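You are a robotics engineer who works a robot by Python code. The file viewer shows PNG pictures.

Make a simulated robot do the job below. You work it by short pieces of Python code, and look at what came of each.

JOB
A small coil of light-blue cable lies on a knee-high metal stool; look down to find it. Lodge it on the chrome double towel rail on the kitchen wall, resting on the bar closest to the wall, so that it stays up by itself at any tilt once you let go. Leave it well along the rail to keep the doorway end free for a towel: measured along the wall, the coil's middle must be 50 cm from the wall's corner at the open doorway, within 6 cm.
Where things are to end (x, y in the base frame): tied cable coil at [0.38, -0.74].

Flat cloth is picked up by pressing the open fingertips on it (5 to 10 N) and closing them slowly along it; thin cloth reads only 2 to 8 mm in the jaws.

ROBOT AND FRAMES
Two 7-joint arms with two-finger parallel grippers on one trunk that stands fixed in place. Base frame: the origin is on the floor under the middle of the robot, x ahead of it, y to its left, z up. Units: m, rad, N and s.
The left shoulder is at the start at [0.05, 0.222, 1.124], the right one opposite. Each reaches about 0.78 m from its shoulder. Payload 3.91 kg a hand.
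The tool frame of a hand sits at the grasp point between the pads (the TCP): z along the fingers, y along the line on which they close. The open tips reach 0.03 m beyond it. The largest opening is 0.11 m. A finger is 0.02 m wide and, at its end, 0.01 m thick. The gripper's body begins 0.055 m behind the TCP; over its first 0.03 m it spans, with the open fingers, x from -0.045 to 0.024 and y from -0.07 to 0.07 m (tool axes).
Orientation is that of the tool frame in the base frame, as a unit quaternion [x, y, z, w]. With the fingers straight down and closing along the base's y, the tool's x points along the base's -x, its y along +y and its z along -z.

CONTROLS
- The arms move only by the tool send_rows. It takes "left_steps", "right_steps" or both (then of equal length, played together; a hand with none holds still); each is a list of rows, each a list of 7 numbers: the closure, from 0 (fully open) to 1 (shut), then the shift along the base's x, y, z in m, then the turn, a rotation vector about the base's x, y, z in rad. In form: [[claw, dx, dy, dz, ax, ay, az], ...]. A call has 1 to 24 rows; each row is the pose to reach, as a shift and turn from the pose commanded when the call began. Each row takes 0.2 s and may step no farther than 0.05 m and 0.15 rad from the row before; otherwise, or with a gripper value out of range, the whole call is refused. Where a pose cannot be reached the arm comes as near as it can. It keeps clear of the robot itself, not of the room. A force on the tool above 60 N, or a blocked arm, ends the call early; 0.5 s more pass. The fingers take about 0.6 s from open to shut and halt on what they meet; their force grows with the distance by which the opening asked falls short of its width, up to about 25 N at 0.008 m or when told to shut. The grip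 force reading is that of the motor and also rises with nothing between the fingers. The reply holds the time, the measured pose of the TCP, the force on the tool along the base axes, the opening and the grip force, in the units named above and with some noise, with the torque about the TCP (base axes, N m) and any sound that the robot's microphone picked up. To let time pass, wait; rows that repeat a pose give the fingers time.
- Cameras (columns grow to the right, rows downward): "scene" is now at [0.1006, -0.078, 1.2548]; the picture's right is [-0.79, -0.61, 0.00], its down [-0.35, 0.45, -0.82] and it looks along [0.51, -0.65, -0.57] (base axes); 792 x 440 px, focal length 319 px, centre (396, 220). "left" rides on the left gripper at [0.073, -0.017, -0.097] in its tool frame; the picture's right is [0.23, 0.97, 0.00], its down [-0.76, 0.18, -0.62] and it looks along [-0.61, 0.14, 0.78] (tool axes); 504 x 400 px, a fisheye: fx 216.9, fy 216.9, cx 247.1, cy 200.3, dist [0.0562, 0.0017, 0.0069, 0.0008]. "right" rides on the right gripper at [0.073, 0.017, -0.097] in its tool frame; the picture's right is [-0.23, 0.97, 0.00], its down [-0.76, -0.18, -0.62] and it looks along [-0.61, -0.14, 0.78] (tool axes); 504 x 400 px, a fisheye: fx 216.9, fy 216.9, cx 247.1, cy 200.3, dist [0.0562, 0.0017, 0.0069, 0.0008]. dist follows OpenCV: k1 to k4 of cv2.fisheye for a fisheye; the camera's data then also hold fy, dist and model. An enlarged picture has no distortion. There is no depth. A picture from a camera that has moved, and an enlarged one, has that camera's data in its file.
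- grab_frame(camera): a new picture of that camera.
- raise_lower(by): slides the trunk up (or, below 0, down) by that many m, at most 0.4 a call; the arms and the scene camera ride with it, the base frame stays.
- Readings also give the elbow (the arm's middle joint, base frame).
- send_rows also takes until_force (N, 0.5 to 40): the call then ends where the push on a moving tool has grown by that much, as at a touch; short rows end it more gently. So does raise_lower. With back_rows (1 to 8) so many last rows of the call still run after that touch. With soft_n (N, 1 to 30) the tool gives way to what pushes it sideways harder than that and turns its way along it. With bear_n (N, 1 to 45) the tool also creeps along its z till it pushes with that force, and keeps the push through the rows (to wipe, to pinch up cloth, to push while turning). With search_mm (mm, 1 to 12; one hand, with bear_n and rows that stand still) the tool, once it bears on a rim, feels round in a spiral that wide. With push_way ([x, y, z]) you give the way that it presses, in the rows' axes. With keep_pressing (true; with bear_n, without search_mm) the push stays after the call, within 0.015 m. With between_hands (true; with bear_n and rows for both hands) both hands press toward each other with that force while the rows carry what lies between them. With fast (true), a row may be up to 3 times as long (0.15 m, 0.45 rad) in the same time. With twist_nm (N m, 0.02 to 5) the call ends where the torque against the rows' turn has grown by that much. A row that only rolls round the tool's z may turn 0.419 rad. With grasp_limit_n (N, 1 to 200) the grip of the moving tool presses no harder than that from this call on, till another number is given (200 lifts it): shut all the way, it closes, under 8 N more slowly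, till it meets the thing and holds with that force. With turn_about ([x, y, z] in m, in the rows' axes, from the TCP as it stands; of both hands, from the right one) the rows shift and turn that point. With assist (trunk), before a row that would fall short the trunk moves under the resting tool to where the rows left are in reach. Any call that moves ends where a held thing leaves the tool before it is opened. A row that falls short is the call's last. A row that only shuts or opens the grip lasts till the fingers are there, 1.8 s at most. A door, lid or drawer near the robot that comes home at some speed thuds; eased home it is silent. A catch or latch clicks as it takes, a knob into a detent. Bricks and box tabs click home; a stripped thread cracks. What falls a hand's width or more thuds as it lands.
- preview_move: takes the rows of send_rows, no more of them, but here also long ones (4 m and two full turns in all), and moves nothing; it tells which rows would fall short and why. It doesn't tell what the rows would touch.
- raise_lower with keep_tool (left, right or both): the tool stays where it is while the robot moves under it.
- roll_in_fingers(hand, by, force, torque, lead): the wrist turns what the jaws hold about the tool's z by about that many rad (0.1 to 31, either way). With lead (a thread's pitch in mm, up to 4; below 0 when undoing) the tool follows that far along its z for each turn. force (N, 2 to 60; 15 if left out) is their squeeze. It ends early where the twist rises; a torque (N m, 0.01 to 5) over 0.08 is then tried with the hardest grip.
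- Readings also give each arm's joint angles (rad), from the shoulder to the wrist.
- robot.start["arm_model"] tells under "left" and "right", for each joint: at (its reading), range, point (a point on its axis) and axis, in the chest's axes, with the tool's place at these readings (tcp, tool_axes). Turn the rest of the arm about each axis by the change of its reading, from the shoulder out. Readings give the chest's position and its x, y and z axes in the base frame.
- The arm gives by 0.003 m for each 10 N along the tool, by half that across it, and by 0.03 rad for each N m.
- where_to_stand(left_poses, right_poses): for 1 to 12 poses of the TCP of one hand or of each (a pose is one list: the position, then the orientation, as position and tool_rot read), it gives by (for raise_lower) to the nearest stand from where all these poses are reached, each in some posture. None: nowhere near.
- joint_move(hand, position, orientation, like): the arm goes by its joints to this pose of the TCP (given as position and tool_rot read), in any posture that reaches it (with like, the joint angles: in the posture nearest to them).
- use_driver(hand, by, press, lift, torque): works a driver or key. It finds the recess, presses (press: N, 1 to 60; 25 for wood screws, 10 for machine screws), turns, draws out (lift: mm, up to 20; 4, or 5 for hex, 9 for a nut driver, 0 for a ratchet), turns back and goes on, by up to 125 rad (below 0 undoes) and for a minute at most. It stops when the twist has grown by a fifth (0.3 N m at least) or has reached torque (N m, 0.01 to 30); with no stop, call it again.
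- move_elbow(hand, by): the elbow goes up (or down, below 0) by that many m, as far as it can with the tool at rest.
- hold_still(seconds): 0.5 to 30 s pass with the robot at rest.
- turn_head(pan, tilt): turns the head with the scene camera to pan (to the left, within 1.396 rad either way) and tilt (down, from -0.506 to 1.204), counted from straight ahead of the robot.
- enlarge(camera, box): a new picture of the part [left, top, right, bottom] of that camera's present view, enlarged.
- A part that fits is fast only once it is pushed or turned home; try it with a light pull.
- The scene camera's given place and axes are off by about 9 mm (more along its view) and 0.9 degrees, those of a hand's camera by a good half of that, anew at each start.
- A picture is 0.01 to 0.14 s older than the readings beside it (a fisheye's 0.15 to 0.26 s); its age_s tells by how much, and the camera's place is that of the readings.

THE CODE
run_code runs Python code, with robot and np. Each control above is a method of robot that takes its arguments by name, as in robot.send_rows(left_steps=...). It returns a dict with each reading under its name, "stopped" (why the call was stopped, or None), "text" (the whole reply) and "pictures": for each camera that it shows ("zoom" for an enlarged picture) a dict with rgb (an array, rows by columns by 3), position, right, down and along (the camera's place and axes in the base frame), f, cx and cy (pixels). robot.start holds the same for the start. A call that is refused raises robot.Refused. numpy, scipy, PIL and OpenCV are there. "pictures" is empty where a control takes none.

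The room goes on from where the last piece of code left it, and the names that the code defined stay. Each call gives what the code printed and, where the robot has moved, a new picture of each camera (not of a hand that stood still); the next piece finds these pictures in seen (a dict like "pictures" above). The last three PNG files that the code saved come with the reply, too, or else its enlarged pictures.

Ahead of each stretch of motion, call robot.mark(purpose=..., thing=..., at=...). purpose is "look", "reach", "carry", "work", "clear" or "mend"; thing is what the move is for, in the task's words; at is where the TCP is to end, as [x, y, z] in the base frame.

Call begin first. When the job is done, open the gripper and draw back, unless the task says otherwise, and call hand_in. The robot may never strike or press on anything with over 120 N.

Request:
begin()

```text
The code runs in /workdir/runs/start0.
time_s: 0.0
left_position: [0.3359, -0.0585, 1.3238]
left_tool_rot: [-0.001, 1.0, -0.001, 0.001]
left_force: [-0.5, -0.5, -1.2]
left_wrist_torque: [-0.02, 0.0, 0.02]
left_gripper_width: 0.1101
left_grip_force: 0.0
left_joint angles: [2.635, -0.175, -1.878, 0.754, -0.48, 2.011, -2.121]
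left_elbow: [0.1966, 0.1518, 1.3733]
right_position: [0.2379, -0.2457, 1.2917]
right_tool_rot: [0.0, 1.0, 0.0, 0.0]
right_force: [0.4, -0.4, 0.0]
right_wrist_torque: [-0.04, -0.01, -0.02]
right_gripper_width: 0.11
right_grip_force: 0.1
right_joint angles: [0.058, 2.368, 0.827, 1.754, -0.49, 1.995, -2.354]
right_elbow: [0.0529, -0.418, 1.3469]
trunk travel left (down, up): [-0.366, 0.117]
chest position: [0.0002, -0.0002, 1.1239]
chest axes: [[1.0, 0.0004, 0.0], [-0.0004, 1.0, 0.0], [0.0, 0.0, 1.0]]
head pan, tilt: [-0.911, 0.602]
at 0 s; pictures: scene, right, left
```

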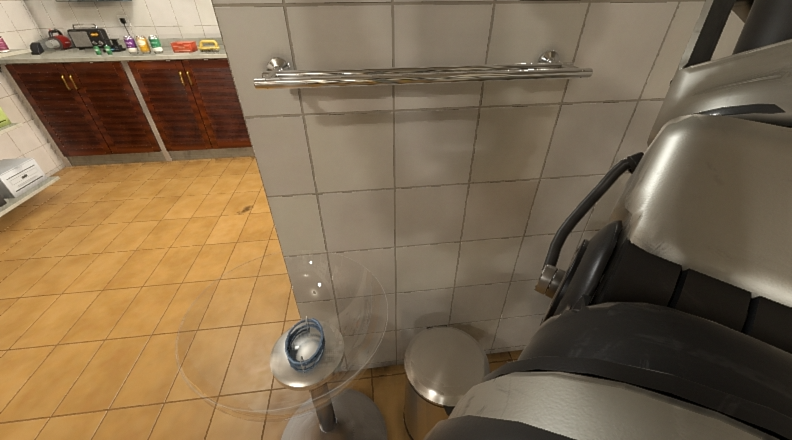

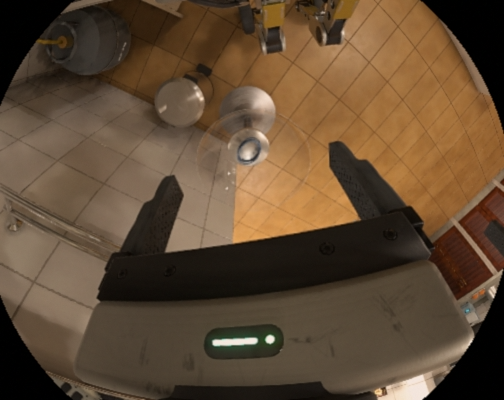

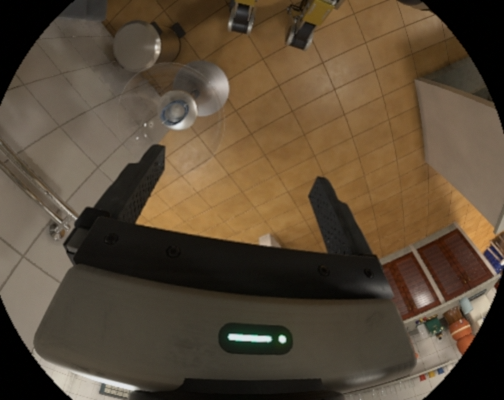

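```python
import json
s=robot.start
print(s.keys())
for k,v in s['pictures'].items():
    print(k,{a:(b if a!='rgb' else b.shape) for a,b in v.items()})
print(s['arm_model'])
from PIL import Image
P0=s['pictures']
def zoom(cam,box,name):
    r=robot.enlarge(camera=cam,box=box)
    p=r['pictures']['zoom']
    Image.fromarray(p['rgb']).save(name)
    print(name,{a:(b if a!='rgb' else b.shape) for a,b in p.items()})
    return p
z1=zoom('scene',[255,305,355,385],'z1.png')
z2=zoom('scene',[230,30,370,120],'z2.png')
z3=zoom('scene',[480,25,620,115],'z3.png')
```

```text
dict_keys(['stopped', 'text', 'time_s', 'left_position', 'left_tool_rot', 'left_force', 'left_wrist_torque', 'left_gripper_width', 'left_grip_force', 'left_joint angles', 'left_elbow', 'right_position', 'right_tool_rot', 'right_force', 'right_wrist_torque', 'right_gripper_width', 'right_grip_force', 'right_joint angles', 'right_elbow', 'trunk travel left (down, up)', 'chest position', 'chest axes', 'head pan, tilt', 'pictures', 'arm_model'])
scene {'position': array([ 0.1006, -0.078 ,  1.2548]), 'right': array([-0.7897, -0.6134,  0.    ]), 'down': array([-0.3478,  0.4477, -0.8237]), 'along': array([ 0.5053, -0.6505, -0.567 ]), 'f': 318.8, 'cx': 396.0, 'cy': 220.0, 'age_s': 0.045, 'rgb': (440, 792, 3)}
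right {'position': array([ 0.1651, -0.2273,  1.3894]), 'right': array([0.2268, 0.9739, 0.0013]), 'down': array([ 0.7622, -0.1784,  0.6224]), 'along': array([ 0.6064, -0.1402, -0.7827]), 'f': 216.9, 'cx': 247.1, 'cy': 200.3, 'fy': 216.9, 'dist': array([0.0562, 0.0017, 0.0069, 0.0008]), 'model': 'fisheye', 'age_s': 0.22, 'rgb': (400, 504, 3)}
left {'position': array([ 0.2635, -0.0769,  1.42  ]), 'right': array([-0.2309,  0.973 , -0.0019]), 'down': array([0.7599, 0.1815, 0.6242]), 'along': array([ 0.6077,  0.1427, -0.7812]), 'f': 216.9, 'cx': 247.1, 'cy': 200.3, 'fy': 216.9, 'dist': array([0.0562, 0.0017, 0.0069, 0.0008]), 'model': 'fisheye', 'age_s': 0.235, 'rgb': (400, 504, 3)}
{'left': {'at': [2.63475, -0.17453, -1.8771, 0.75433, -0.47962, 2.00992, -2.12058], 'range': [[-1.15192, 2.96706], [-0.40143, 2.56563], [-2.56563, 2.56563], [0.03491, 2.51327], [-2.86234, 2.86234], [-2.00713, 2.00713], [-3.00197, 3.00197]], 'point': [[0.05, 0.1578, 0.0], [0.05, 0.2222, 0.0], [0.0927, 0.2067, 0.0769], [0.1959, 0.1518, 0.2504], [0.2435, 0.0922, 0.3059], [0.3363, -0.0585, 0.3898], [0.3364, -0.0587, 0.3348]], 'axis': [[0.0, -1.0, 0.0], [-0.8743, 0.0, 0.4854], [-0.478, 0.1736, -0.861], [0.859, 0.297, -0.417], [-0.4739, 0.7695, -0.4281], [0.8515, 0.5244, 0.0], [-0.0017, 0.0028, 1.0]], 'slides': [False, False, False, False, False, False, False], 'tcp': [0.3366, -0.059, 0.1998], 'tool_axes': [[-1.0, -0.0021, -0.0017], [-0.0021, 1.0, -0.0028], [0.0017, -0.0028, -1.0]]}, 'right': {'at': [0.05742, 2.36928, 0.82676, 1.75353, -0.49096, 1.99543, -2.3548], 'range': [[-1.15192, 2.96706], [-0.40143, 2.56563], [-2.56563, 2.56563], [0.03491, 2.51327], [-2.86234, 2.86234], [-2.00713, 2.00713], [-3.00197, 3.00197]], 'point': [[0.05, -0.1578, 0.0], [0.05, -0.2222, 0.0], [0.0463, -0.2845, 0.0638], [0.0507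, -0.4194, 0.2238], [0.1115, -0.3717, 0.2779], [0.2375, -0.2454, 0.3587], [0.2375, -0.2454, 0.3037]], 'axis': [[0.0, -1.0, 0.0], [-0.9983, 0.0, -0.0574], [-0.0411, -0.6978, 0.7151], [-0.7616, 0.4851, 0.4296], [0.6434, 0.6449, 0.4124], [-0.708, 0.7062, 0.0002], [0.0001, 0.0004, -1.0]], 'slides': [False, False, False, False, False, False, False], 'tcp': [0.2376, -0.2454, 0.1687], 'tool_axes': [[-1.0, 0.0001, -0.0001], [0.0001, 1.0, 0.0004], [0.0001, 0.0004, -1.0]]}}
z1.png {'position': array([ 0.1006, -0.078 ,  1.2548]), 'right': array([-0.7897, -0.6134,  0.    ]), 'down': array([-0.3478,  0.4477, -0.8237]), 'along': array([ 0.5053, -0.6505, -0.567 ]), 'f': 1753.6, 'cx': 896.5, 'cy': -467.5, 'age_s': 0.045, 'rgb': (440, 792, 3)}
z2.png {'position': array([ 0.1006, -0.078 ,  1.2548]), 'right': array([-0.7897, -0.6134,  0.    ]), 'down': array([-0.3478,  0.4477, -0.8237]), 'along': array([ 0.5053, -0.6505, -0.567 ]), 'f': 1558.7, 'cx': 865.3, 'cy': 928.9, 'age_s': 0.045, 'rgb': (440, 792, 3)}
z3.png {'position': array([ 0.1006, -0.078 ,  1.2548]), 'right': array([-0.7897, -0.6134,  0.    ]), 'down': array([-0.3478,  0.4477, -0.8237]), 'along': array([ 0.5053, -0.6505, -0.567 ]), 'f': 1558.7, 'cx': -356.9, 'cy': 953.3, 'age_s': 0.045, 'rgb': (440, 792, 3)}
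at 0 s; pictures: z1.png, z2.png, z3.png
```

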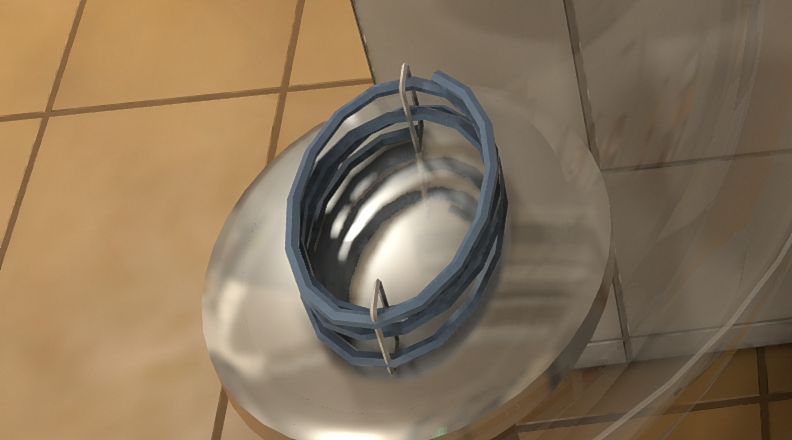

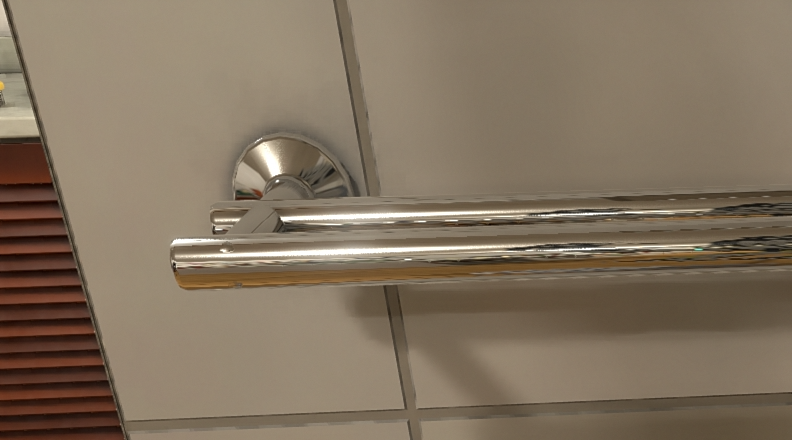

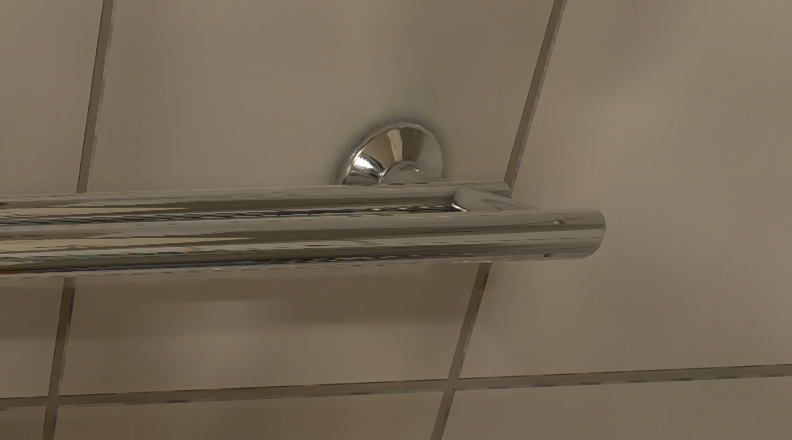

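```python
z4=zoom('right',[215,120,285,180],'z4.png')
z5=zoom('right',[0,170,130,280],'z5.png')
z6=zoom('left',[0,130,110,260],'z6.png')
```

```text
z4.png {'position': array([ 0.1651, -0.2273,  1.3894]), 'right': array([0.2268, 0.9739, 0.0013]), 'down': array([ 0.7622, -0.1784,  0.6224]), 'along': array([ 0.6064, -0.1402, -0.7827]), 'f': 1490.0, 'cx': 230.4, 'cy': 610.9, 'age_s': 0.22, 'rgb': (504, 504, 3)}
z5.png {'position': array([ 0.1651, -0.2273,  1.3894]), 'right': array([0.2268, 0.9739, 0.0013]), 'down': array([ 0.7622, -0.1784,  0.6224]), 'along': array([ 0.6064, -0.1402, -0.7827]), 'f': 389.4, 'cx': 733.4, 'cy': 176.3, 'age_s': 0.22, 'rgb': (504, 504, 3)}
z6.png {'position': array([ 0.2635, -0.0769,  1.42  ]), 'right': array([-0.2309,  0.973 , -0.0019]), 'down': array([0.7599, 0.1815, 0.6242]), 'along': array([ 0.6077,  0.1427, -0.7812]), 'f': 438.8, 'cx': 816.0, 'cy': 270.5, 'age_s': 0.235, 'rgb': (504, 504, 3)}
at 0 s; pictures: z4.png, z5.png, z6.png
```

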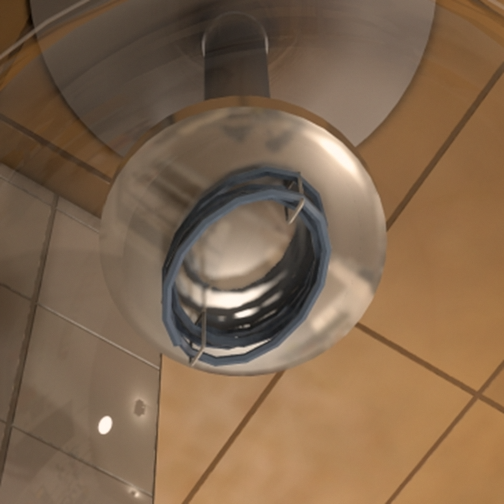

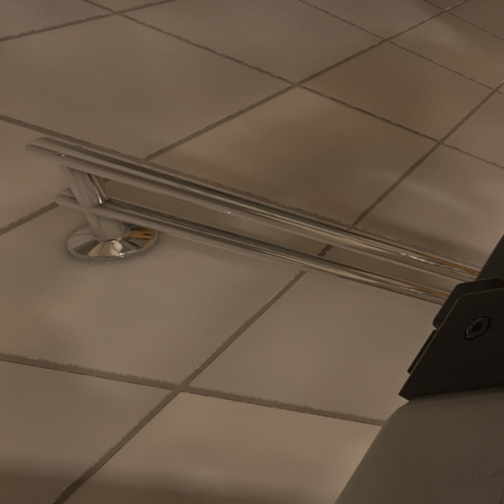

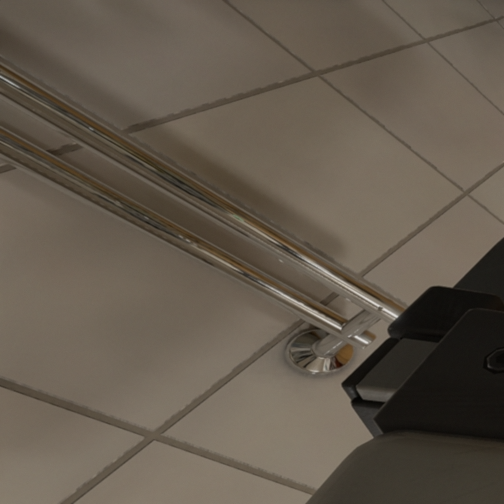

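```python
import cv2
np.set_printoptions(precision=4,suppress=True)
def ray(p,u,v):
    if p.get('model')=='fisheye':
        K=np.array([[p['f'],0,p['cx']],[0,p['fy'],p['cy']],[0,0,1.]])
        x=(u-p['cx'])/p['f'];y=(v-p['cy'])/p['fy']
        td=np.hypot(x,y);k=p['dist'];t=td
        for _ in range(20):
            t=t-(t*(1+k[0]*t**2+k[1]*t**4+k[2]*t**6+k[3]*t**8)-td)/(1+3*k[0]*t**2+5*k[1]*t**4+7*k[2]*t**6+9*k[3]*t**8)
        d=np.array([x/td*np.sin(t),y/td*np.sin(t),np.cos(t)])
    else:
        d=np.array([(u-p['cx'])/p['f'],(v-p['cy'])/p['f'],1.])
    w=d[0]*p['right']+d[1]*p['down']+d[2]*p['along']
    return np.array(p['position']),w/np.linalg.norm(w)
def proj(p,X):
    X=np.atleast_2d(X)-p['position']
    c=np.stack([X@p['right'],X@p['down'],X@p['along']],1)
    if p.get('model')=='fisheye':
        r=np.hypot(c[:,0],c[:,1]);t=np.arctan2(r,c[:,2]);k=p['dist']
        td=t*(1+k[0]*t**2+k[1]*t**4+k[2]*t**6+k[3]*t**8)
        return np.stack([p['cx']+p['f']*td*c[:,0]/r,p['cy']+p['fy']*td*c[:,1]/r],1)
    return np.stack([p['cx']+p['f']*c[:,0]/c[:,2],p['cy']+p['f']*c[:,1]/c[:,2]],1)
def tri(obs):
    A=np.zeros((3,3));b=np.zeros(3);R=[]
    for p,u,v in obs:
        o,d=ray(p,u,v);M=np.eye(3)-np.outer(d,d);A+=M;b+=M@o;R.append((o,M))
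    X=np.linalg.solve(A,b)
    return X,[round(float(np.linalg.norm(M@(X-o))),4) for o,M in R]
def onplane(p,u,v,n,c):
    o,d=ray(p,u,v);n=np.array(n,float)
    return o+d*(c-o@n)/(d@n)
print('tie far top',tri([(z1,405,65),(z4,192,364)]))
print('tie near top',tri([(z1,378,281),(z4,290,221)]))
print('tie near bot',tri([(z1,392,373),(z4,300,174)]))
print('rose door',tri([(z2,293,187),(z6,320,350)]))
print('rose far',tri([(z3,391,172),(z5,112,241)]))
print('inner bar door end',tri([(z2,212,219),(z6,372,340)]))
print('inner bar far end',tri([(z3,508,196),(z5,58,199)]))
print('outer bar far end',tri([(z3,603,233),(z5,29,146)]))
z7=zoom('left',[150,80,210,135],'z7.png')
z8=zoom('scene',[180,0,440,220],'z8.png')
z9=zoom('scene',[420,0,720,220],'z9.png')
```

```text
tie far top (array([ 0.5759, -0.3428,  0.6263]), [0.0025, 0.0025])
tie near top (array([ 0.5038, -0.2701,  0.6241]), [0.0023, 0.0023])
tie near bot (array([ 0.4982, -0.262 ,  0.5762]), [0.0018, 0.0018])
rose door (array([ 0.6721, -0.455 ,  1.1499]), [0.0024, 0.0024])
rose far (array([ 0.2907, -0.8142,  1.1576]), [0.0007, 0.0007])
inner bar door end (array([ 0.6473, -0.4039,  1.1487]), [0.0022, 0.0022])
inner bar far end (array([ 0.2447, -0.8075,  1.1537]), [0.0016, 0.0016])
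outer bar far end (array([ 0.203 , -0.7712,  1.1498]), [0.0016, 0.0016])
z7.png {'position': array([ 0.2635, -0.0769,  1.42  ]), 'right': array([-0.2309,  0.973 , -0.0019]), 'down': array([0.7599, 0.1815, 0.6242]), 'along': array([ 0.6077,  0.1427, -0.7812]), 'f': 1461.3, 'cx': 762.3, 'cy': 951.3, 'age_s': 0.235, 'rgb': (504, 504, 3)}
z8.png {'position': array([ 0.1006, -0.078 ,  1.2548]), 'right': array([-0.7897, -0.6134,  0.    ]), 'down': array([-0.3478,  0.4477, -0.8237]), 'along': array([ 0.5053, -0.6505, -0.567 ]), 'f': 637.7, 'cx': 568.0, 'cy': 440.0, 'age_s': 0.045, 'rgb': (440, 792, 3)}
z9.png {'position': array([ 0.1006, -0.078 ,  1.2548]), 'right': array([-0.7897, -0.6134,  0.    ]), 'down': array([-0.3478,  0.4477, -0.8237]), 'along': array([ 0.5053, -0.6505, -0.567 ]), 'f': 637.7, 'cx': 48.0, 'cy': 440.0, 'age_s': 0.045, 'rgb': (440, 792, 3)}
at 0 s; pictures: z7.png, z8.png, z9.png
```

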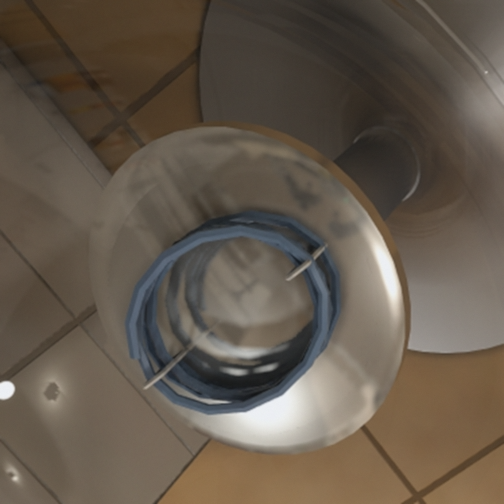

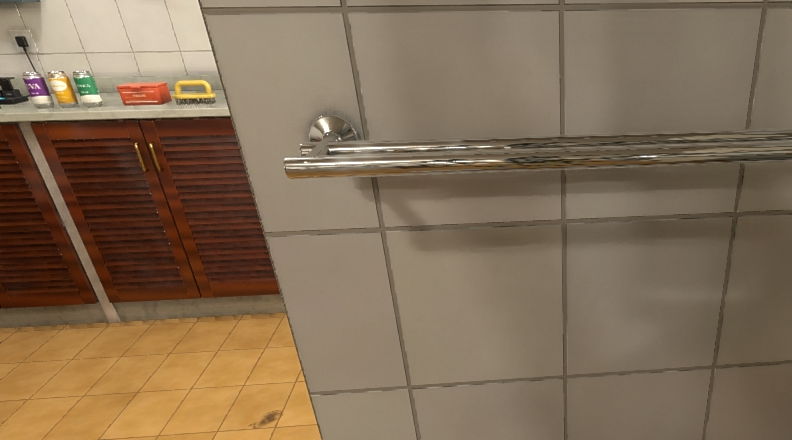

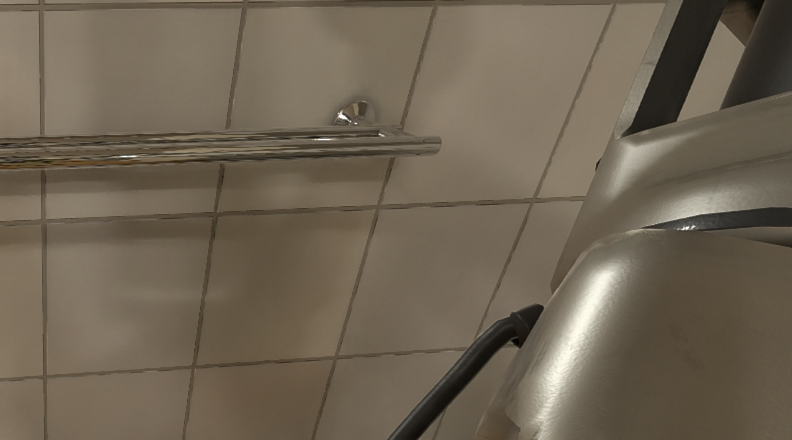

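```python
def zq(cam,box):
    return robot.enlarge(camera=cam,box=box)['pictures']['zoom']
def rect(p,O,a,b,ra,rb,res):
    A=np.arange(ra[0],ra[1],res);B=np.arange(rb[0],rb[1],res)
    AA,BB=np.meshgrid(A,B)
    X=O+AA.reshape(-1,1)*a+BB.reshape(-1,1)*b
    uv=proj(p,X).astype(np.float32)
    bad=((X-p['position'])@p['along'])<(-0.1 if p.get('model')=='fisheye' else 0.01)
    uv[bad]=-10
    uv=uv.reshape(len(B),len(A),2)
    return cv2.remap(p['rgb'],uv[...,0],uv[...,1],cv2.INTER_CUBIC)
O=np.array([0.6721,-0.455,0]);t=np.array([0.2907-0.6721,-0.8142+0.455,0]);t/=np.linalg.norm(t)
ez=np.array([0,0,1.])
ims=[rect(P0[c],O,t,-ez,(-0.25,1.0),(-1.6,0.1),0.0025) for c in ['scene','right','left']]
Image.fromarray(np.hstack(ims)).save('w.png')
n=np.array([t[1],-t[0],0]);print(t,n)
ims=[rect(P0[c],O,t,n,(-1.2,0.8),(-1.2,1.2),0.004) for c in ['scene','right','left']]
Image.fromarray(np.hstack(ims)).save('f.png')
```

```text
[-0.728  -0.6856  0.    ] [-0.6856  0.728   0.    ]
at 0 s; pictures: w.png, f.png
```

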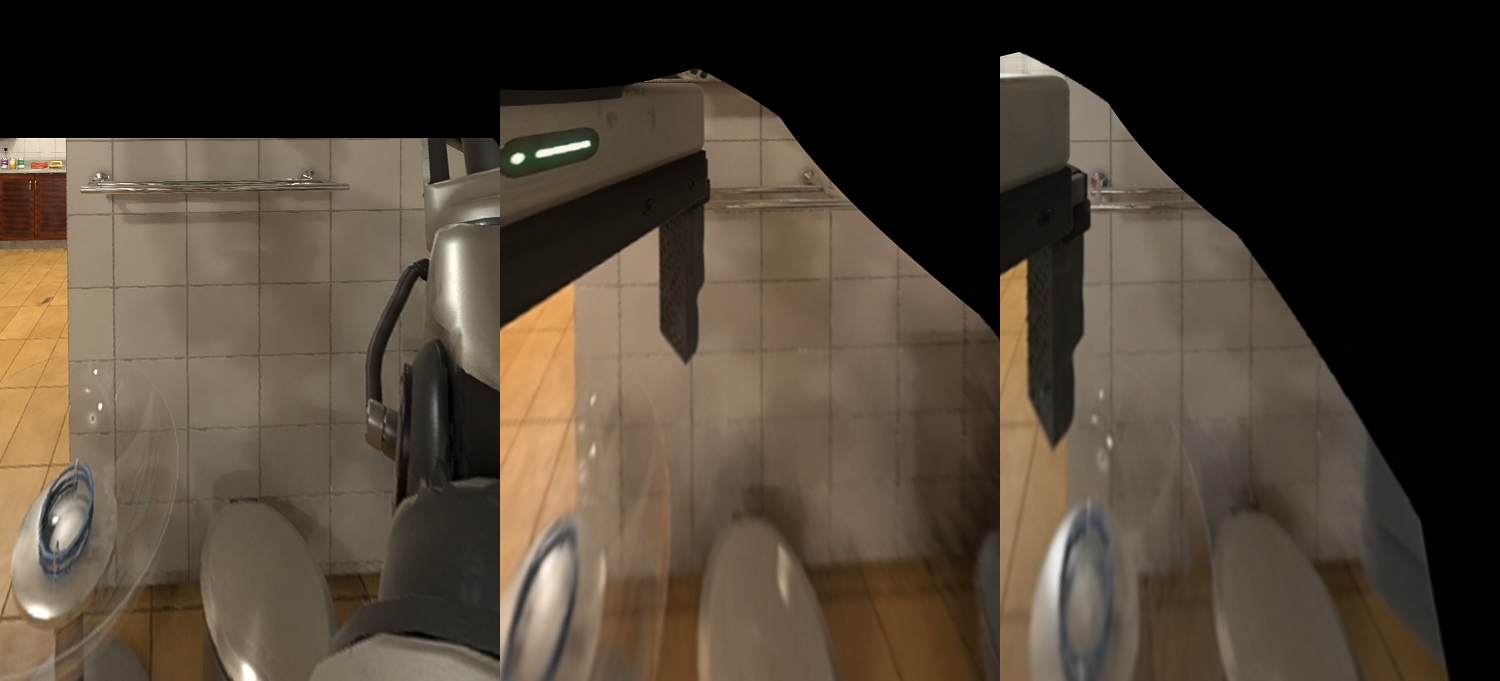

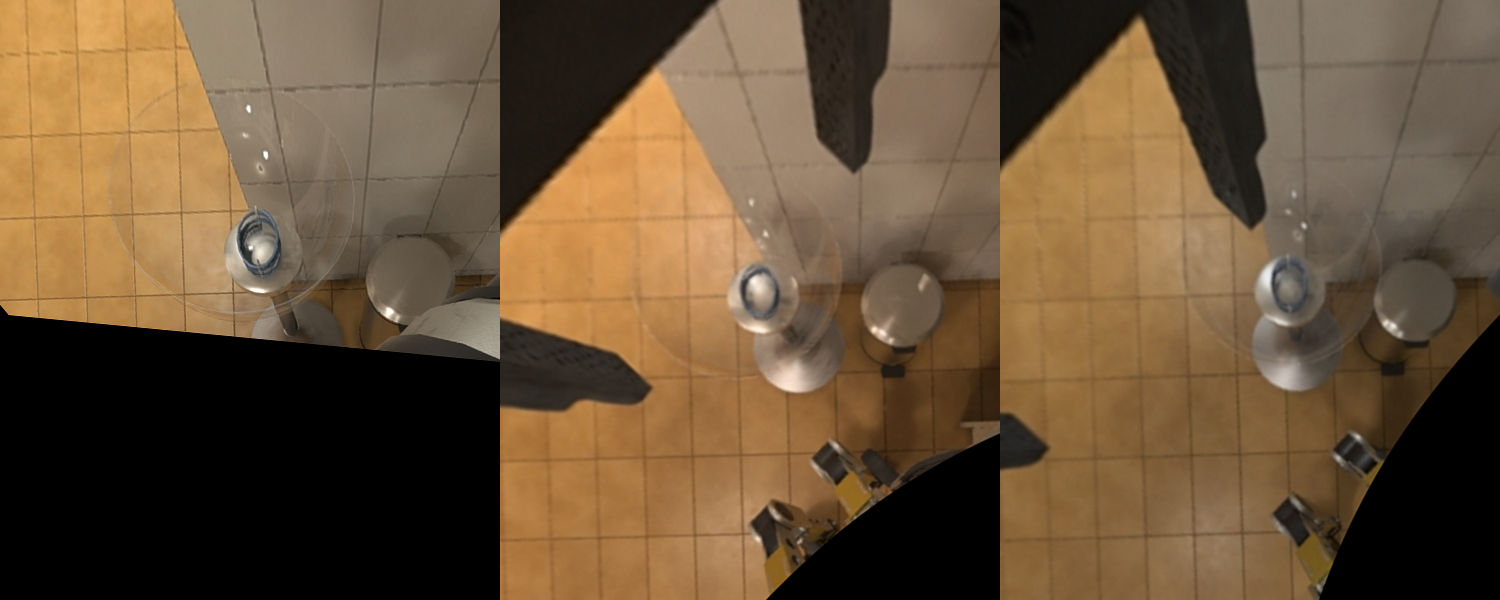

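```python
import time
from scipy import ndimage as ndi
def cross(cam,p,X,a,b,half=0.05,res=0.0007):
    cs=np.array([X+sa*half*a+sb*half*b for sa in(-1,1) for sb in(-1,1)])
    uv=proj(p,cs);H,W=p['rgb'].shape[:2]
    c=proj(p,X)[0]
    if not(3<c[0]<W-3 and 2<c[1]<H-3): return None
    box=[max(0,int(uv[:,0].min()-2)),max(0,int(uv[:,1].min()-2)),min(W,int(uv[:,0].max()+3)),min(H,int(uv[:,1].max()+3))]
    for k,L in((0,W),(1,H)):
        if box[k+2]-box[k]<60:
            m=int(np.clip((box[k]+box[k+2])/2,30,L-30));box[k]=m-30;box[k+2]=m+30
    try: z=zq(cam,box)
    except Exception as e:
        print(e);return None
    im=rect(z,X,a,b,(-half,half),(-half,half),res)
    g=np.log(im.astype(float).mean(2)+5)
    out=[]
    for ax in(0,1):
        gg=ndi.gaussian_filter1d(g,3,axis=1-ax,order=2)
        pr=np.median(gg,axis=ax);pr[:8]=0;pr[-8:]=0
        k=int(pr.argmax());d=0.5*(pr[k-1]-pr[k+1])/(pr[k-1]-2*pr[k]+pr[k+1]-1e-12)
        out.append(k+d)
    Y=X+(-half+out[0]*res)*a+(-half+out[1]*res)*b
    im=cv2.normalize(im,None,0,255,cv2.NORM_MINMAX);cv2.circle(im,(int(round(out[0])),int(round(out[1]))),6,(255,0,0),1)
    u,v=proj(z,Y)[0]
    d=np.array([(u-z['cx'])/z['f'],(v-z['cy'])/z['f'],1]);d/=np.linalg.norm(d)
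    return d,im
def sheet(ims,name,nc=11,sz=130):
    ims=[cv2.resize(i,(sz,sz)) for i in ims]
    for k,i in enumerate(ims): cv2.putText(i,str(k),(3,16),0,0.55,(0,255,0),2)
    while len(ims)%nc: ims.append(np.zeros_like(ims[0]))
    Image.fromarray(np.vstack([np.hstack(ims[k:k+nc]) for k in range(0,len(ims),nc)])).save(name)
t0=time.time()
wn={'scene':([113,187,259,331,401],[141,212,284,355,426,497],[(i,j) for i in range(4) for j in range(1,5)]+[(4,1),(4,2),(1,5),(3,5)]),
 'right':([120,190,261,330,398,465],[143,212,283,351,420,488],[(2,0),(2,1),(3,1),(0,2),(2,2),(3,2),(4,2),(0,3),(2,3),(3,3),(4,3),(0,4),(1,4),(2,4),(3,4),(4,4),(1,5),(3,5)]),
 'left':([111,182,252,318],[141,212,284,355,424,495],[(0,0),(0,2),(1,2),(2,2),(0,3),(1,3),(2,3),(1,4),(2,4),(3,4),(1,5),(3,5)])}
WO=[];ims=[]
for cam,(cols,rows,ij) in wn.items():
    for i,j in ij:
        X=O+t*(-0.25+cols[i]*0.0025)+ez*(1.6-rows[j]*0.0025)
        r=cross(cam,P0[cam],X,t,-ez)
        if r: WO.append((cam,i,j,r[0]));ims.append(r[1])
sheet(ims,'w.png');print(time.time()-t0)
print([(k,)+w[:3] for k,w in enumerate(WO)])
```

```text
47.940922260284424
[(0, 'scene', 0, 1), (1, 'scene', 0, 2), (2, 'scene', 0, 3), (3, 'scene', 0, 4), (4, 'scene', 1, 1), (5, 'scene', 1, 2), (6, 'scene', 1, 3), (7, 'scene', 1, 4), (8, 'scene', 2, 1), (9, 'scene', 2, 2), (10, 'scene', 2, 3), (11, 'scene', 2, 4), (12, 'scene', 3, 1), (13, 'scene', 3, 2), (14, 'scene', 3, 3), (15, 'scene', 3, 4), (16, 'scene', 4, 1), (17, 'scene', 4, 2), (18, 'scene', 1, 5), (19, 'scene', 3, 5), (20, 'right', 2, 0), (21, 'right', 2, 1), (22, 'right', 3, 1), (23, 'right', 0, 2), (24, 'right', 2, 2), (25, 'right', 3, 2), (26, 'right', 4, 2), (27, 'right', 0, 3), (28, 'right', 2, 3), (29, 'right', 3, 3), (30, 'right', 4, 3), (31, 'right', 0, 4), (32, 'right',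 1, 4), (33, 'right', 2, 4), (34, 'right', 3, 4), (35, 'right', 4, 4), (36, 'right', 1, 5), (37, 'right', 3, 5), (38, 'left', 0, 0), (39, 'left', 0, 2), (40, 'left', 1, 2), (41, 'left', 2, 2), (42, 'left', 0, 3), (43, 'left', 1, 3), (44, 'left', 2, 3), (45, 'left', 1, 4), (46, 'left', 2, 4), (47, 'left', 3, 4), (48, 'left', 1, 5), (49, 'left', 3, 5)]
at 0 s; pictures: w.png
```

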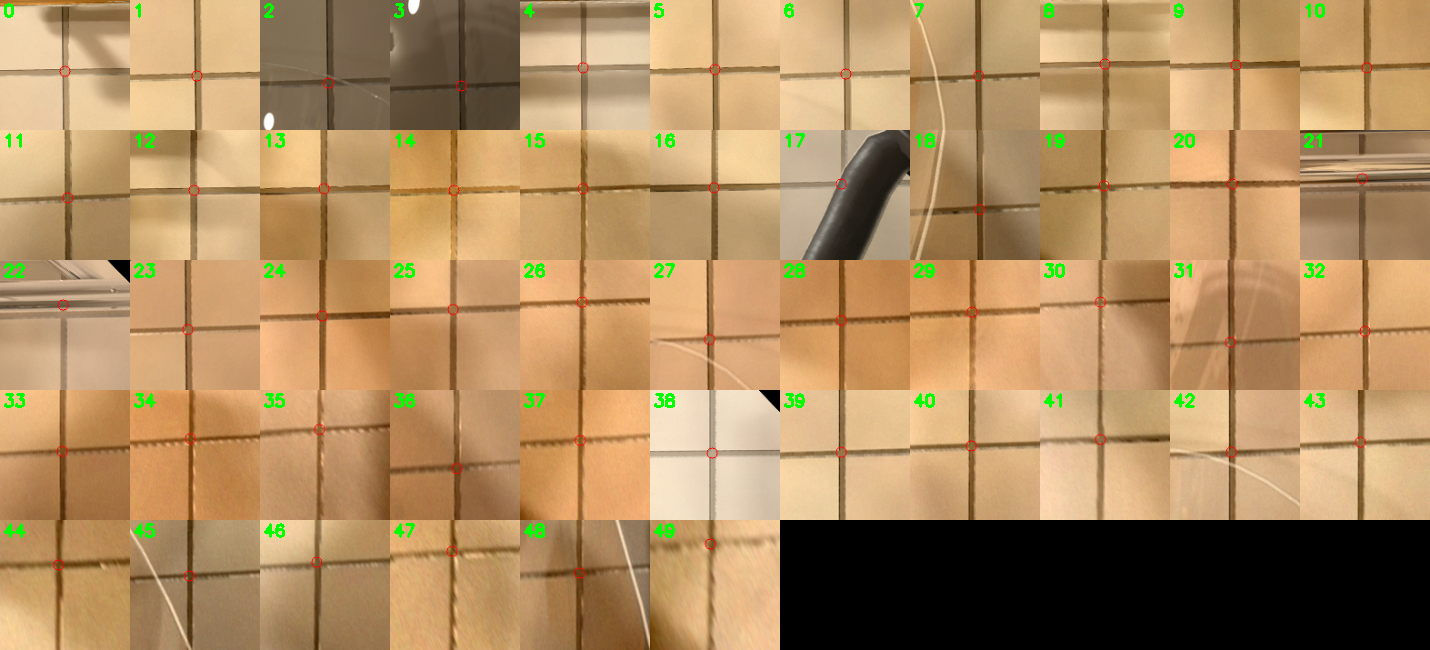

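```python
WO=[w for k,w in enumerate(WO) if k not in (21,22)]
fn={'scene':[((0,-1),28,54),((1,-1),77,52),((2,-1),128,51),((3,-1),179,49),((0,0),32,135),((1,0),80,134),((2,0),130,132),((3,0),180,130),((0,1),35,216),((1,1),83,215),((2,1),133,213),((3,1),182,212),((0,2),38,297),((1,2),86,296),((2,2),135,295)],
 'right':[((1,0),92,135),((2,0),139,136),((3,0),186,136),((0,1),46,216),((1,1),93,216),((3,1),187,216),((0,2),46,297),((1,2),94,297),((3,2),189,297),((5,3),288,414-40),((2,4),143,457),((3,4),192,456),((4,4),241,455),((5,4),289,454),((1,4),95,457),((1,5),96,538),((2,5),145,538),((3,5),193,537),((8,3),434,370)],
 'left':[((0,0),45,137),((1,0),92,137),((0,1),46,217),((1,1),93,217),((2,1),140,216),((0,2),47,297),((1,2),94,297),((2,2),141,296),((1,3),96,377),((2,3),143,377),((3,3),190,376),((4,3),238,375),((1,4),97,458),((2,4),145,457),((3,4),192,456),((4,4),240,455),((5,4),288,454),((2,5),147,539),((3,5),195,538),((4,5),242,537)]}
FO=[];ims=[]
for cam,L in fn.items():
    for (i,j),px,py in L:
        X=O+t*(-1.2+px*0.004)+n*(-1.2+py*0.004)
        r=cross(cam,P0[cam],X,t,n)
        if r: FO.append((cam,i,j,r[0]));ims.append(r[1])
sheet(ims,'f.png')
```

```text
at 0 s; pictures: f.png
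```

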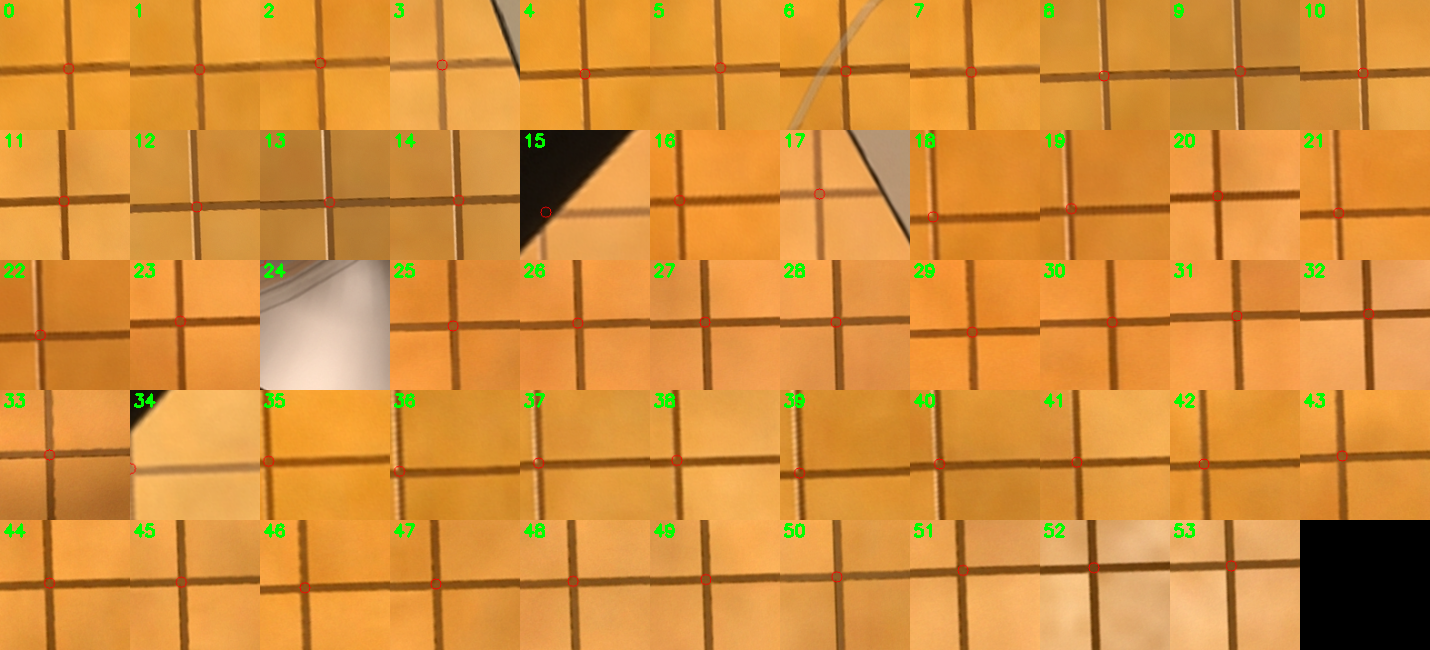

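```python
FO=[w for k,w in enumerate(FO) if k not in (15,24,34)]
from scipy.optimize import least_squares
from scipy.spatial.transform import Rotation as Rot
cams=['scene','right','left']
def camR(p):
    R=np.stack([p['right'],p['down'],p['along']],1);U,_,V=np.linalg.svd(R);return U@V
def corr(p,e):
    R=camR(p);q=dict(p);q['position']=p['position']+R@e[:3];R2=R@Rot.from_rotvec(e[3:6]).as_matrix()
    q['right'],q['down'],q['along']=R2.T
    return q
def frame(th):
    t=np.array([-np.cos(th),-np.sin(th),0]);return t,np.array([t[1],-t[0],0])
def angres(q,X,d):
    c=camR(q).T@(X-q['position']);c/=np.linalg.norm(c);return c-d
def res0(x):
    th,wn_,wt0,wz0,wdt,wdz,ft0,fn0,fdt,fdn=x[:10];t,n=frame(th)
    Q={c:corr(P0[c],x[10+6*k:16+6*k]) for k,c in enumerate(cams)}
    r=[]
    for c,i,j,d in WO: r+=list(angres(Q[c],n*wn_+t*(wt0+i*wdt)+ez*(wz0-j*wdz),d)/0.001)
    for c,i,j,d in FO: r+=list(angres(Q[c],n*(fn0+j*fdn)+t*(ft0+i*fdt),d)/0.001)
    for k,c in enumerate(cams):
        s_=1 if c=='scene' else .55
        r+=list(x[10+6*k:16+6*k]/(s_*np.array([.005,.005,.008,.009,.009,.009])))
    return np.array(r)
x0=np.r_[0.755,O@n,O@t+0.035,1.25,0.18,0.18,O@t-1.05,O@n-0.66,0.2,0.32,np.zeros(18)]
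so=least_squares(res0,x0,loss='soft_l1');x=so.x
print(x[:10],np.degrees(x[0]));print(x[10:].reshape(3,6));print(np.sqrt(np.mean(so.fun[:-18]**2)),np.abs(so.fun).max())
print(np.sqrt(np.diag(np.linalg.inv(so.jac.T@so.jac))))
E={c:x[10+6*k:16+6*k] for k,c in enumerate(cams)}
T,N=frame(x[0]);WN=x[1]
def W(X): return np.array([X@T,X@N-WN,X[2]])
def B(w): return T*w[0]+N*(w[1]+WN)+ez*w[2]
c1,c2,c3,c8,c9=[corr(z,E['scene']) for z in(z1,z2,z3,z8,z9)]
c4,c5=[corr(z,E['right']) for z in(z4,z5)];c6,c7=[corr(z,E['left']) for z in(z6,z7)]
for nm,ob in [('tie far top',[(c1,405,65),(c4,192,364),(c7,145,388)]),('tie near top',[(c1,378,281),(c4,290,221),(c7,288,279)]),('tie near bot',[(c1,392,373),(c4,300,174),(c7,326,246)]),('rose door',[(c2,293,187),(c6,320,350)]),('rose far',[(c3,391,172),(c5,112,241)]),('inner door',[(c2,212,219),(c6,372,340)]),('inner far',[(c3,508,196),(c5,58,199)]),('outer far',[(c3,603,233),(c5,29,146)])]:
    X,e=tri(ob);print(nm,X,W(X),e)
print('corner',[W(onplane(c8,u,v,N,WN)) for u,v in[(201,8),(265,235),(310,394)]])
print('target',W(np.array([0.38,-0.74,0])))
```

```text
[ 0.7841 -0.8471 -0.1288  1.2288  0.1984  0.1981 -1.1955 -1.4502  0.1938
  0.3187] 44.92501967431179
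[[ 0.0031  0.0084  0.0111 -0.012  -0.0038  0.0047]
 [-0.0018  0.0011  0.0015  0.0055  0.0071  0.0032]
 [ 0.0033  0.0009 -0.0011  0.0052  0.0027  0.0071]]
0.26974865983527574 1.6881953327348285
[0.0048 0.0041 0.0028 0.0027 0.0011 0.0011 0.0035 0.004  0.0004 0.0007
 0.0026 0.003  0.0034 0.0012 0.004  0.0028 0.0028 0.0023 0.0033 0.0009
 0.0031 0.0038 0.0032 0.0022 0.0031 0.0009 0.0031 0.0039]
tie far top [ 0.5887 -0.3439  0.5932] [-0.174   0.1878  0.5932] [0.0006, 0.0006, 0.0005]
tie near top [ 0.5126 -0.2684  0.5953] [-0.1734  0.2951  0.5953] [0.0009, 0.0008, 0.0008]
tie near bot [ 0.5048 -0.2592  0.5497] [-0.1744  0.3071  0.5497] [0.0009, 0.0007, 0.0004]
rose door [ 0.6988 -0.4783  1.1257] [-0.157   0.015   1.1257] [0.0007, 0.0007]
rose far [ 0.3064 -0.8786  1.1254] [0.4036 0.0086 1.1254] [0.0006, 0.0006]
inner door [ 0.6721 -0.4237  1.1251] [-0.1766  0.0725  1.1251] [0.001, 0.001]
inner far [ 0.2557 -0.8697  1.1219] [0.4331 0.0508 1.1219] [0.0009, 0.0009]
outer far [ 0.2096 -0.827   1.119 ] [0.4356 0.1135 1.119 ] [0.0004, 0.0004]
corner [array([-0.2513,  0.    ,  1.2303]), array([-0.2508,  0.    ,  1.0297]), array([-0.2502,  0.    ,  0.832 ])]
target [0.2535 0.0548 0.    ]
at 0 s; pictures: none, as the robot has not moved
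```

```python
za=zoom('right',[0,175,60,240],'za.png')
zb=zoom('right',[45,205,110,270],'zb.png')
zc=zoom('scene',[420,45,540,105],'zc.png')
```

```text
za.png {'position': array([ 0.1651, -0.2273,  1.3894]), 'right': array([0.2268, 0.9739, 0.0013]), 'down': array([ 0.7622, -0.1784,  0.6224]), 'along': array([ 0.6064, -0.1402, -0.7827]), 'f': 705.2, 'cx': 1272.1, 'cy': 214.2, 'age_s': 0.22, 'rgb': (504, 504, 3)}
zb.png {'position': array([ 0.1651, -0.2273,  1.3894]), 'right': array([0.2268, 0.9739, 0.0013]), 'down': array([ 0.7622, -0.1784,  0.6224]), 'along': array([ 0.6064, -0.1402, -0.7827]), 'f': 889.7, 'cx': 1136.7, 'cy': 45.1, 'age_s': 0.22, 'rgb': (504, 504, 3)}
zc.png {'position': array([ 0.1006, -0.078 ,  1.2548]), 'right': array([-0.7897, -0.6134,  0.    ]), 'down': array([-0.3478,  0.4477, -0.8237]), 'along': array([ 0.5053, -0.6505, -0.567 ]), 'f': 2104.3, 'cx': -158.4, 'cy': 1177.0, 'age_s': 0.045, 'rgb': (440, 792, 3)}
at 0 s; pictures: za.png, zb.png, zc.png
```

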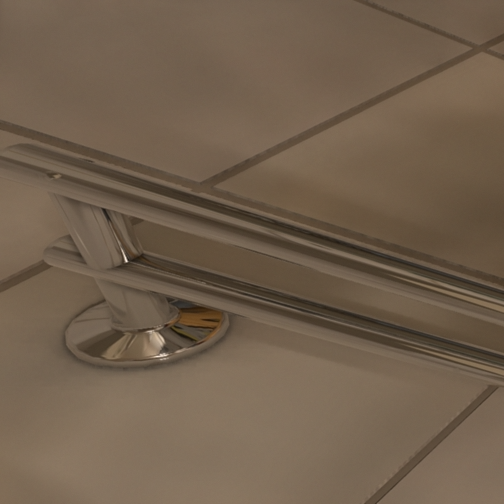

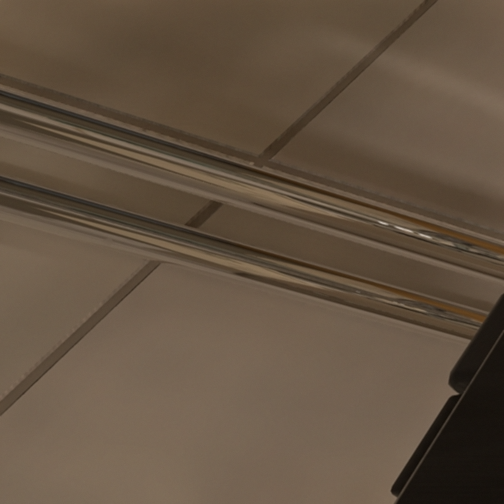

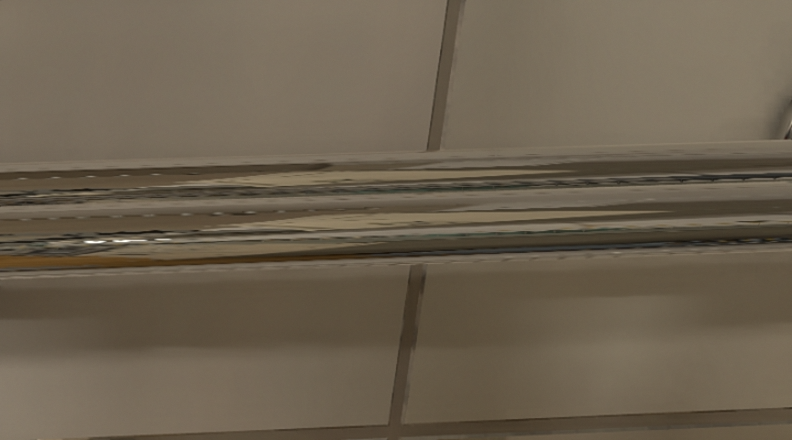

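```python
ca,cb=[corr(z,E['right']) for z in(za,zb)];cc=corr(zc,E['scene'])
def line2(p,u,v):
    o,d=ray(p,u,v);o=W(o)[1:];d=np.array([d@N,d[2]]);d/=np.linalg.norm(d);m=np.array([d[1],-d[0]])
    if m[1]<0:m=-m
    return m,m@o
def fitbar(obs):
    A=[];b=[]
    for p,u,v,sg in obs:
        m,c=line2(p,u,v);A.append([m[0],m[1],sg]);b.append(c)
    A=np.array(A);b=np.array(b);s=np.linalg.lstsq(A,b,rcond=None)[0];return s,A@s-b
print('inner',fitbar([(cb,155,261,1),(cb,190,226,-1),(cb,0,176,-1),(cb,470,340,1),(cb,485,313,-1),(ca,495,386,1),(cc,434,151,1),(c2,372,197,1),(c3,84,192,1)]))
print('outer',fitbar([(cb,218,202,1),(cb,256,166,-1),(cb,0,85,-1),(cc,418,264,-1),(c2,390,285,-1),(c2,190,238,1),(c3,70,277,-1),(c3,580,209,1),(c3,580,258,-1)]))
# coil: top-turn centre line points in each view, on plane z
for zt in (0.58,0.585,0.59):
    print(zt)
    for p,pts in [(c1,[(293,230),(318,145),(390,86),(478,120),(490,180),(460,270),(375,316),(310,290)]),(c4,[(168,290),(200,230),(270,192),(310,210),(323,250),(290,330),(220,360)]),(c7,[(133,320),(160,260),(240,230),(305,260),(322,310),(290,375),(215,408)])]:
        w=np.array([W(onplane(p,u,v,ez,zt)) for u,v in pts]);print(w[:,0].min(),w[:,0].max(),w[:,1].min(),w[:,1].max())
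```

```text
inner (array([0.062 , 1.1219, 0.0078]), array([-0.0009,  0.0009, -0.0008,  0.002 , -0.0002, -0.0011,  0.0001,
        0.0003, -0.0003]))
outer (array([0.1209, 1.1202, 0.0087]), array([-0.0005,  0.    ,  0.0004, -0.0001,  0.0002,  0.0006, -0.0001,
       -0.0001, -0.0005]))
0.58
-0.21453746835188392 -0.1340165973869826 0.1877636448927098 0.3000916344720186
-0.2159279500812519 -0.13677188071062946 0.19349511874668435 0.30219844003732554
-0.21268264804869788 -0.1317711863386763 0.2023359814557617 0.30303262732661584
0.585
-0.2130104473158791 -0.13309814668967232 0.19176275605877535 0.303241779626614
-0.21432005838662246 -0.13565323635566684 0.19580418847383818 0.3038356369545072
-0.2122151044747357 -0.13178442810512386 0.2047545263987154 0.30485282105776434
0.59
-0.2114834262798742 -0.13217969599236212 0.1957618672248409 0.30639192478120947
-0.212712166691993 -0.13453459200070425 0.19811325820099213 0.3054728338716889
-0.21174756090077346 -0.13179766987157138 0.20717307134166918 0.3066730147889126
at 0 s; pictures: none, as the robot has not moved
```

```python
def zoom2(cam,box,name,k=2):
    p=dict(zq(cam,box));p['rgb']=cv2.resize(p['rgb'],None,fx=k,fy=k,interpolation=cv2.INTER_CUBIC)
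    p['f']*=k;p['cx']=(p['cx']+.5)*k-.5;p['cy']=(p['cy']+.5)*k-.5
    Image.fromarray(p['rgb']).save(name);return p
k1=zoom2('scene',[270,308,342,380],'k1.png');k2=zoom2('right',[228,130,270,172],'k2.png');k3=zoom2('left',[156,90,198,132],'k3.png')
def toolR(alpha,yaw=0):
    a=np.radians(alpha);z=-np.sin(a)*N-np.cos(a)*ez;xx=-np.cos(a)*N+np.sin(a)*ez
    return Rot.from_rotvec(ez*np.radians(yaw))*Rot.from_matrix(np.stack([xx,np.cross(z,xx),z],1))
for al in(40,45,50,55):
    g=list(B([-0.173,0.262,0.583]))+list(toolR(al).as_quat())
    pl=list(B([0.25,0.066,1.165]))+list(toolR(al-10,-25).as_quat())
    print(al,robot.where_to_stand(right_poses=[g])['text'],'|',robot.where_to_stand(right_poses=[pl])['text'],'|',robot.where_to_stand(right_poses=[g,pl])['text'])
```

```text
40 by: -0.2 | by: 0.1 | by: None
45 by: -0.2 | by: 0.1 | by: None
50 by: -0.2 | by: 0.1 | by: None
55 by: -0.2 | by: 0.1 | by: -0.1
at 0 s; pictures: scene, k1.png, k2.png, k3.png
```

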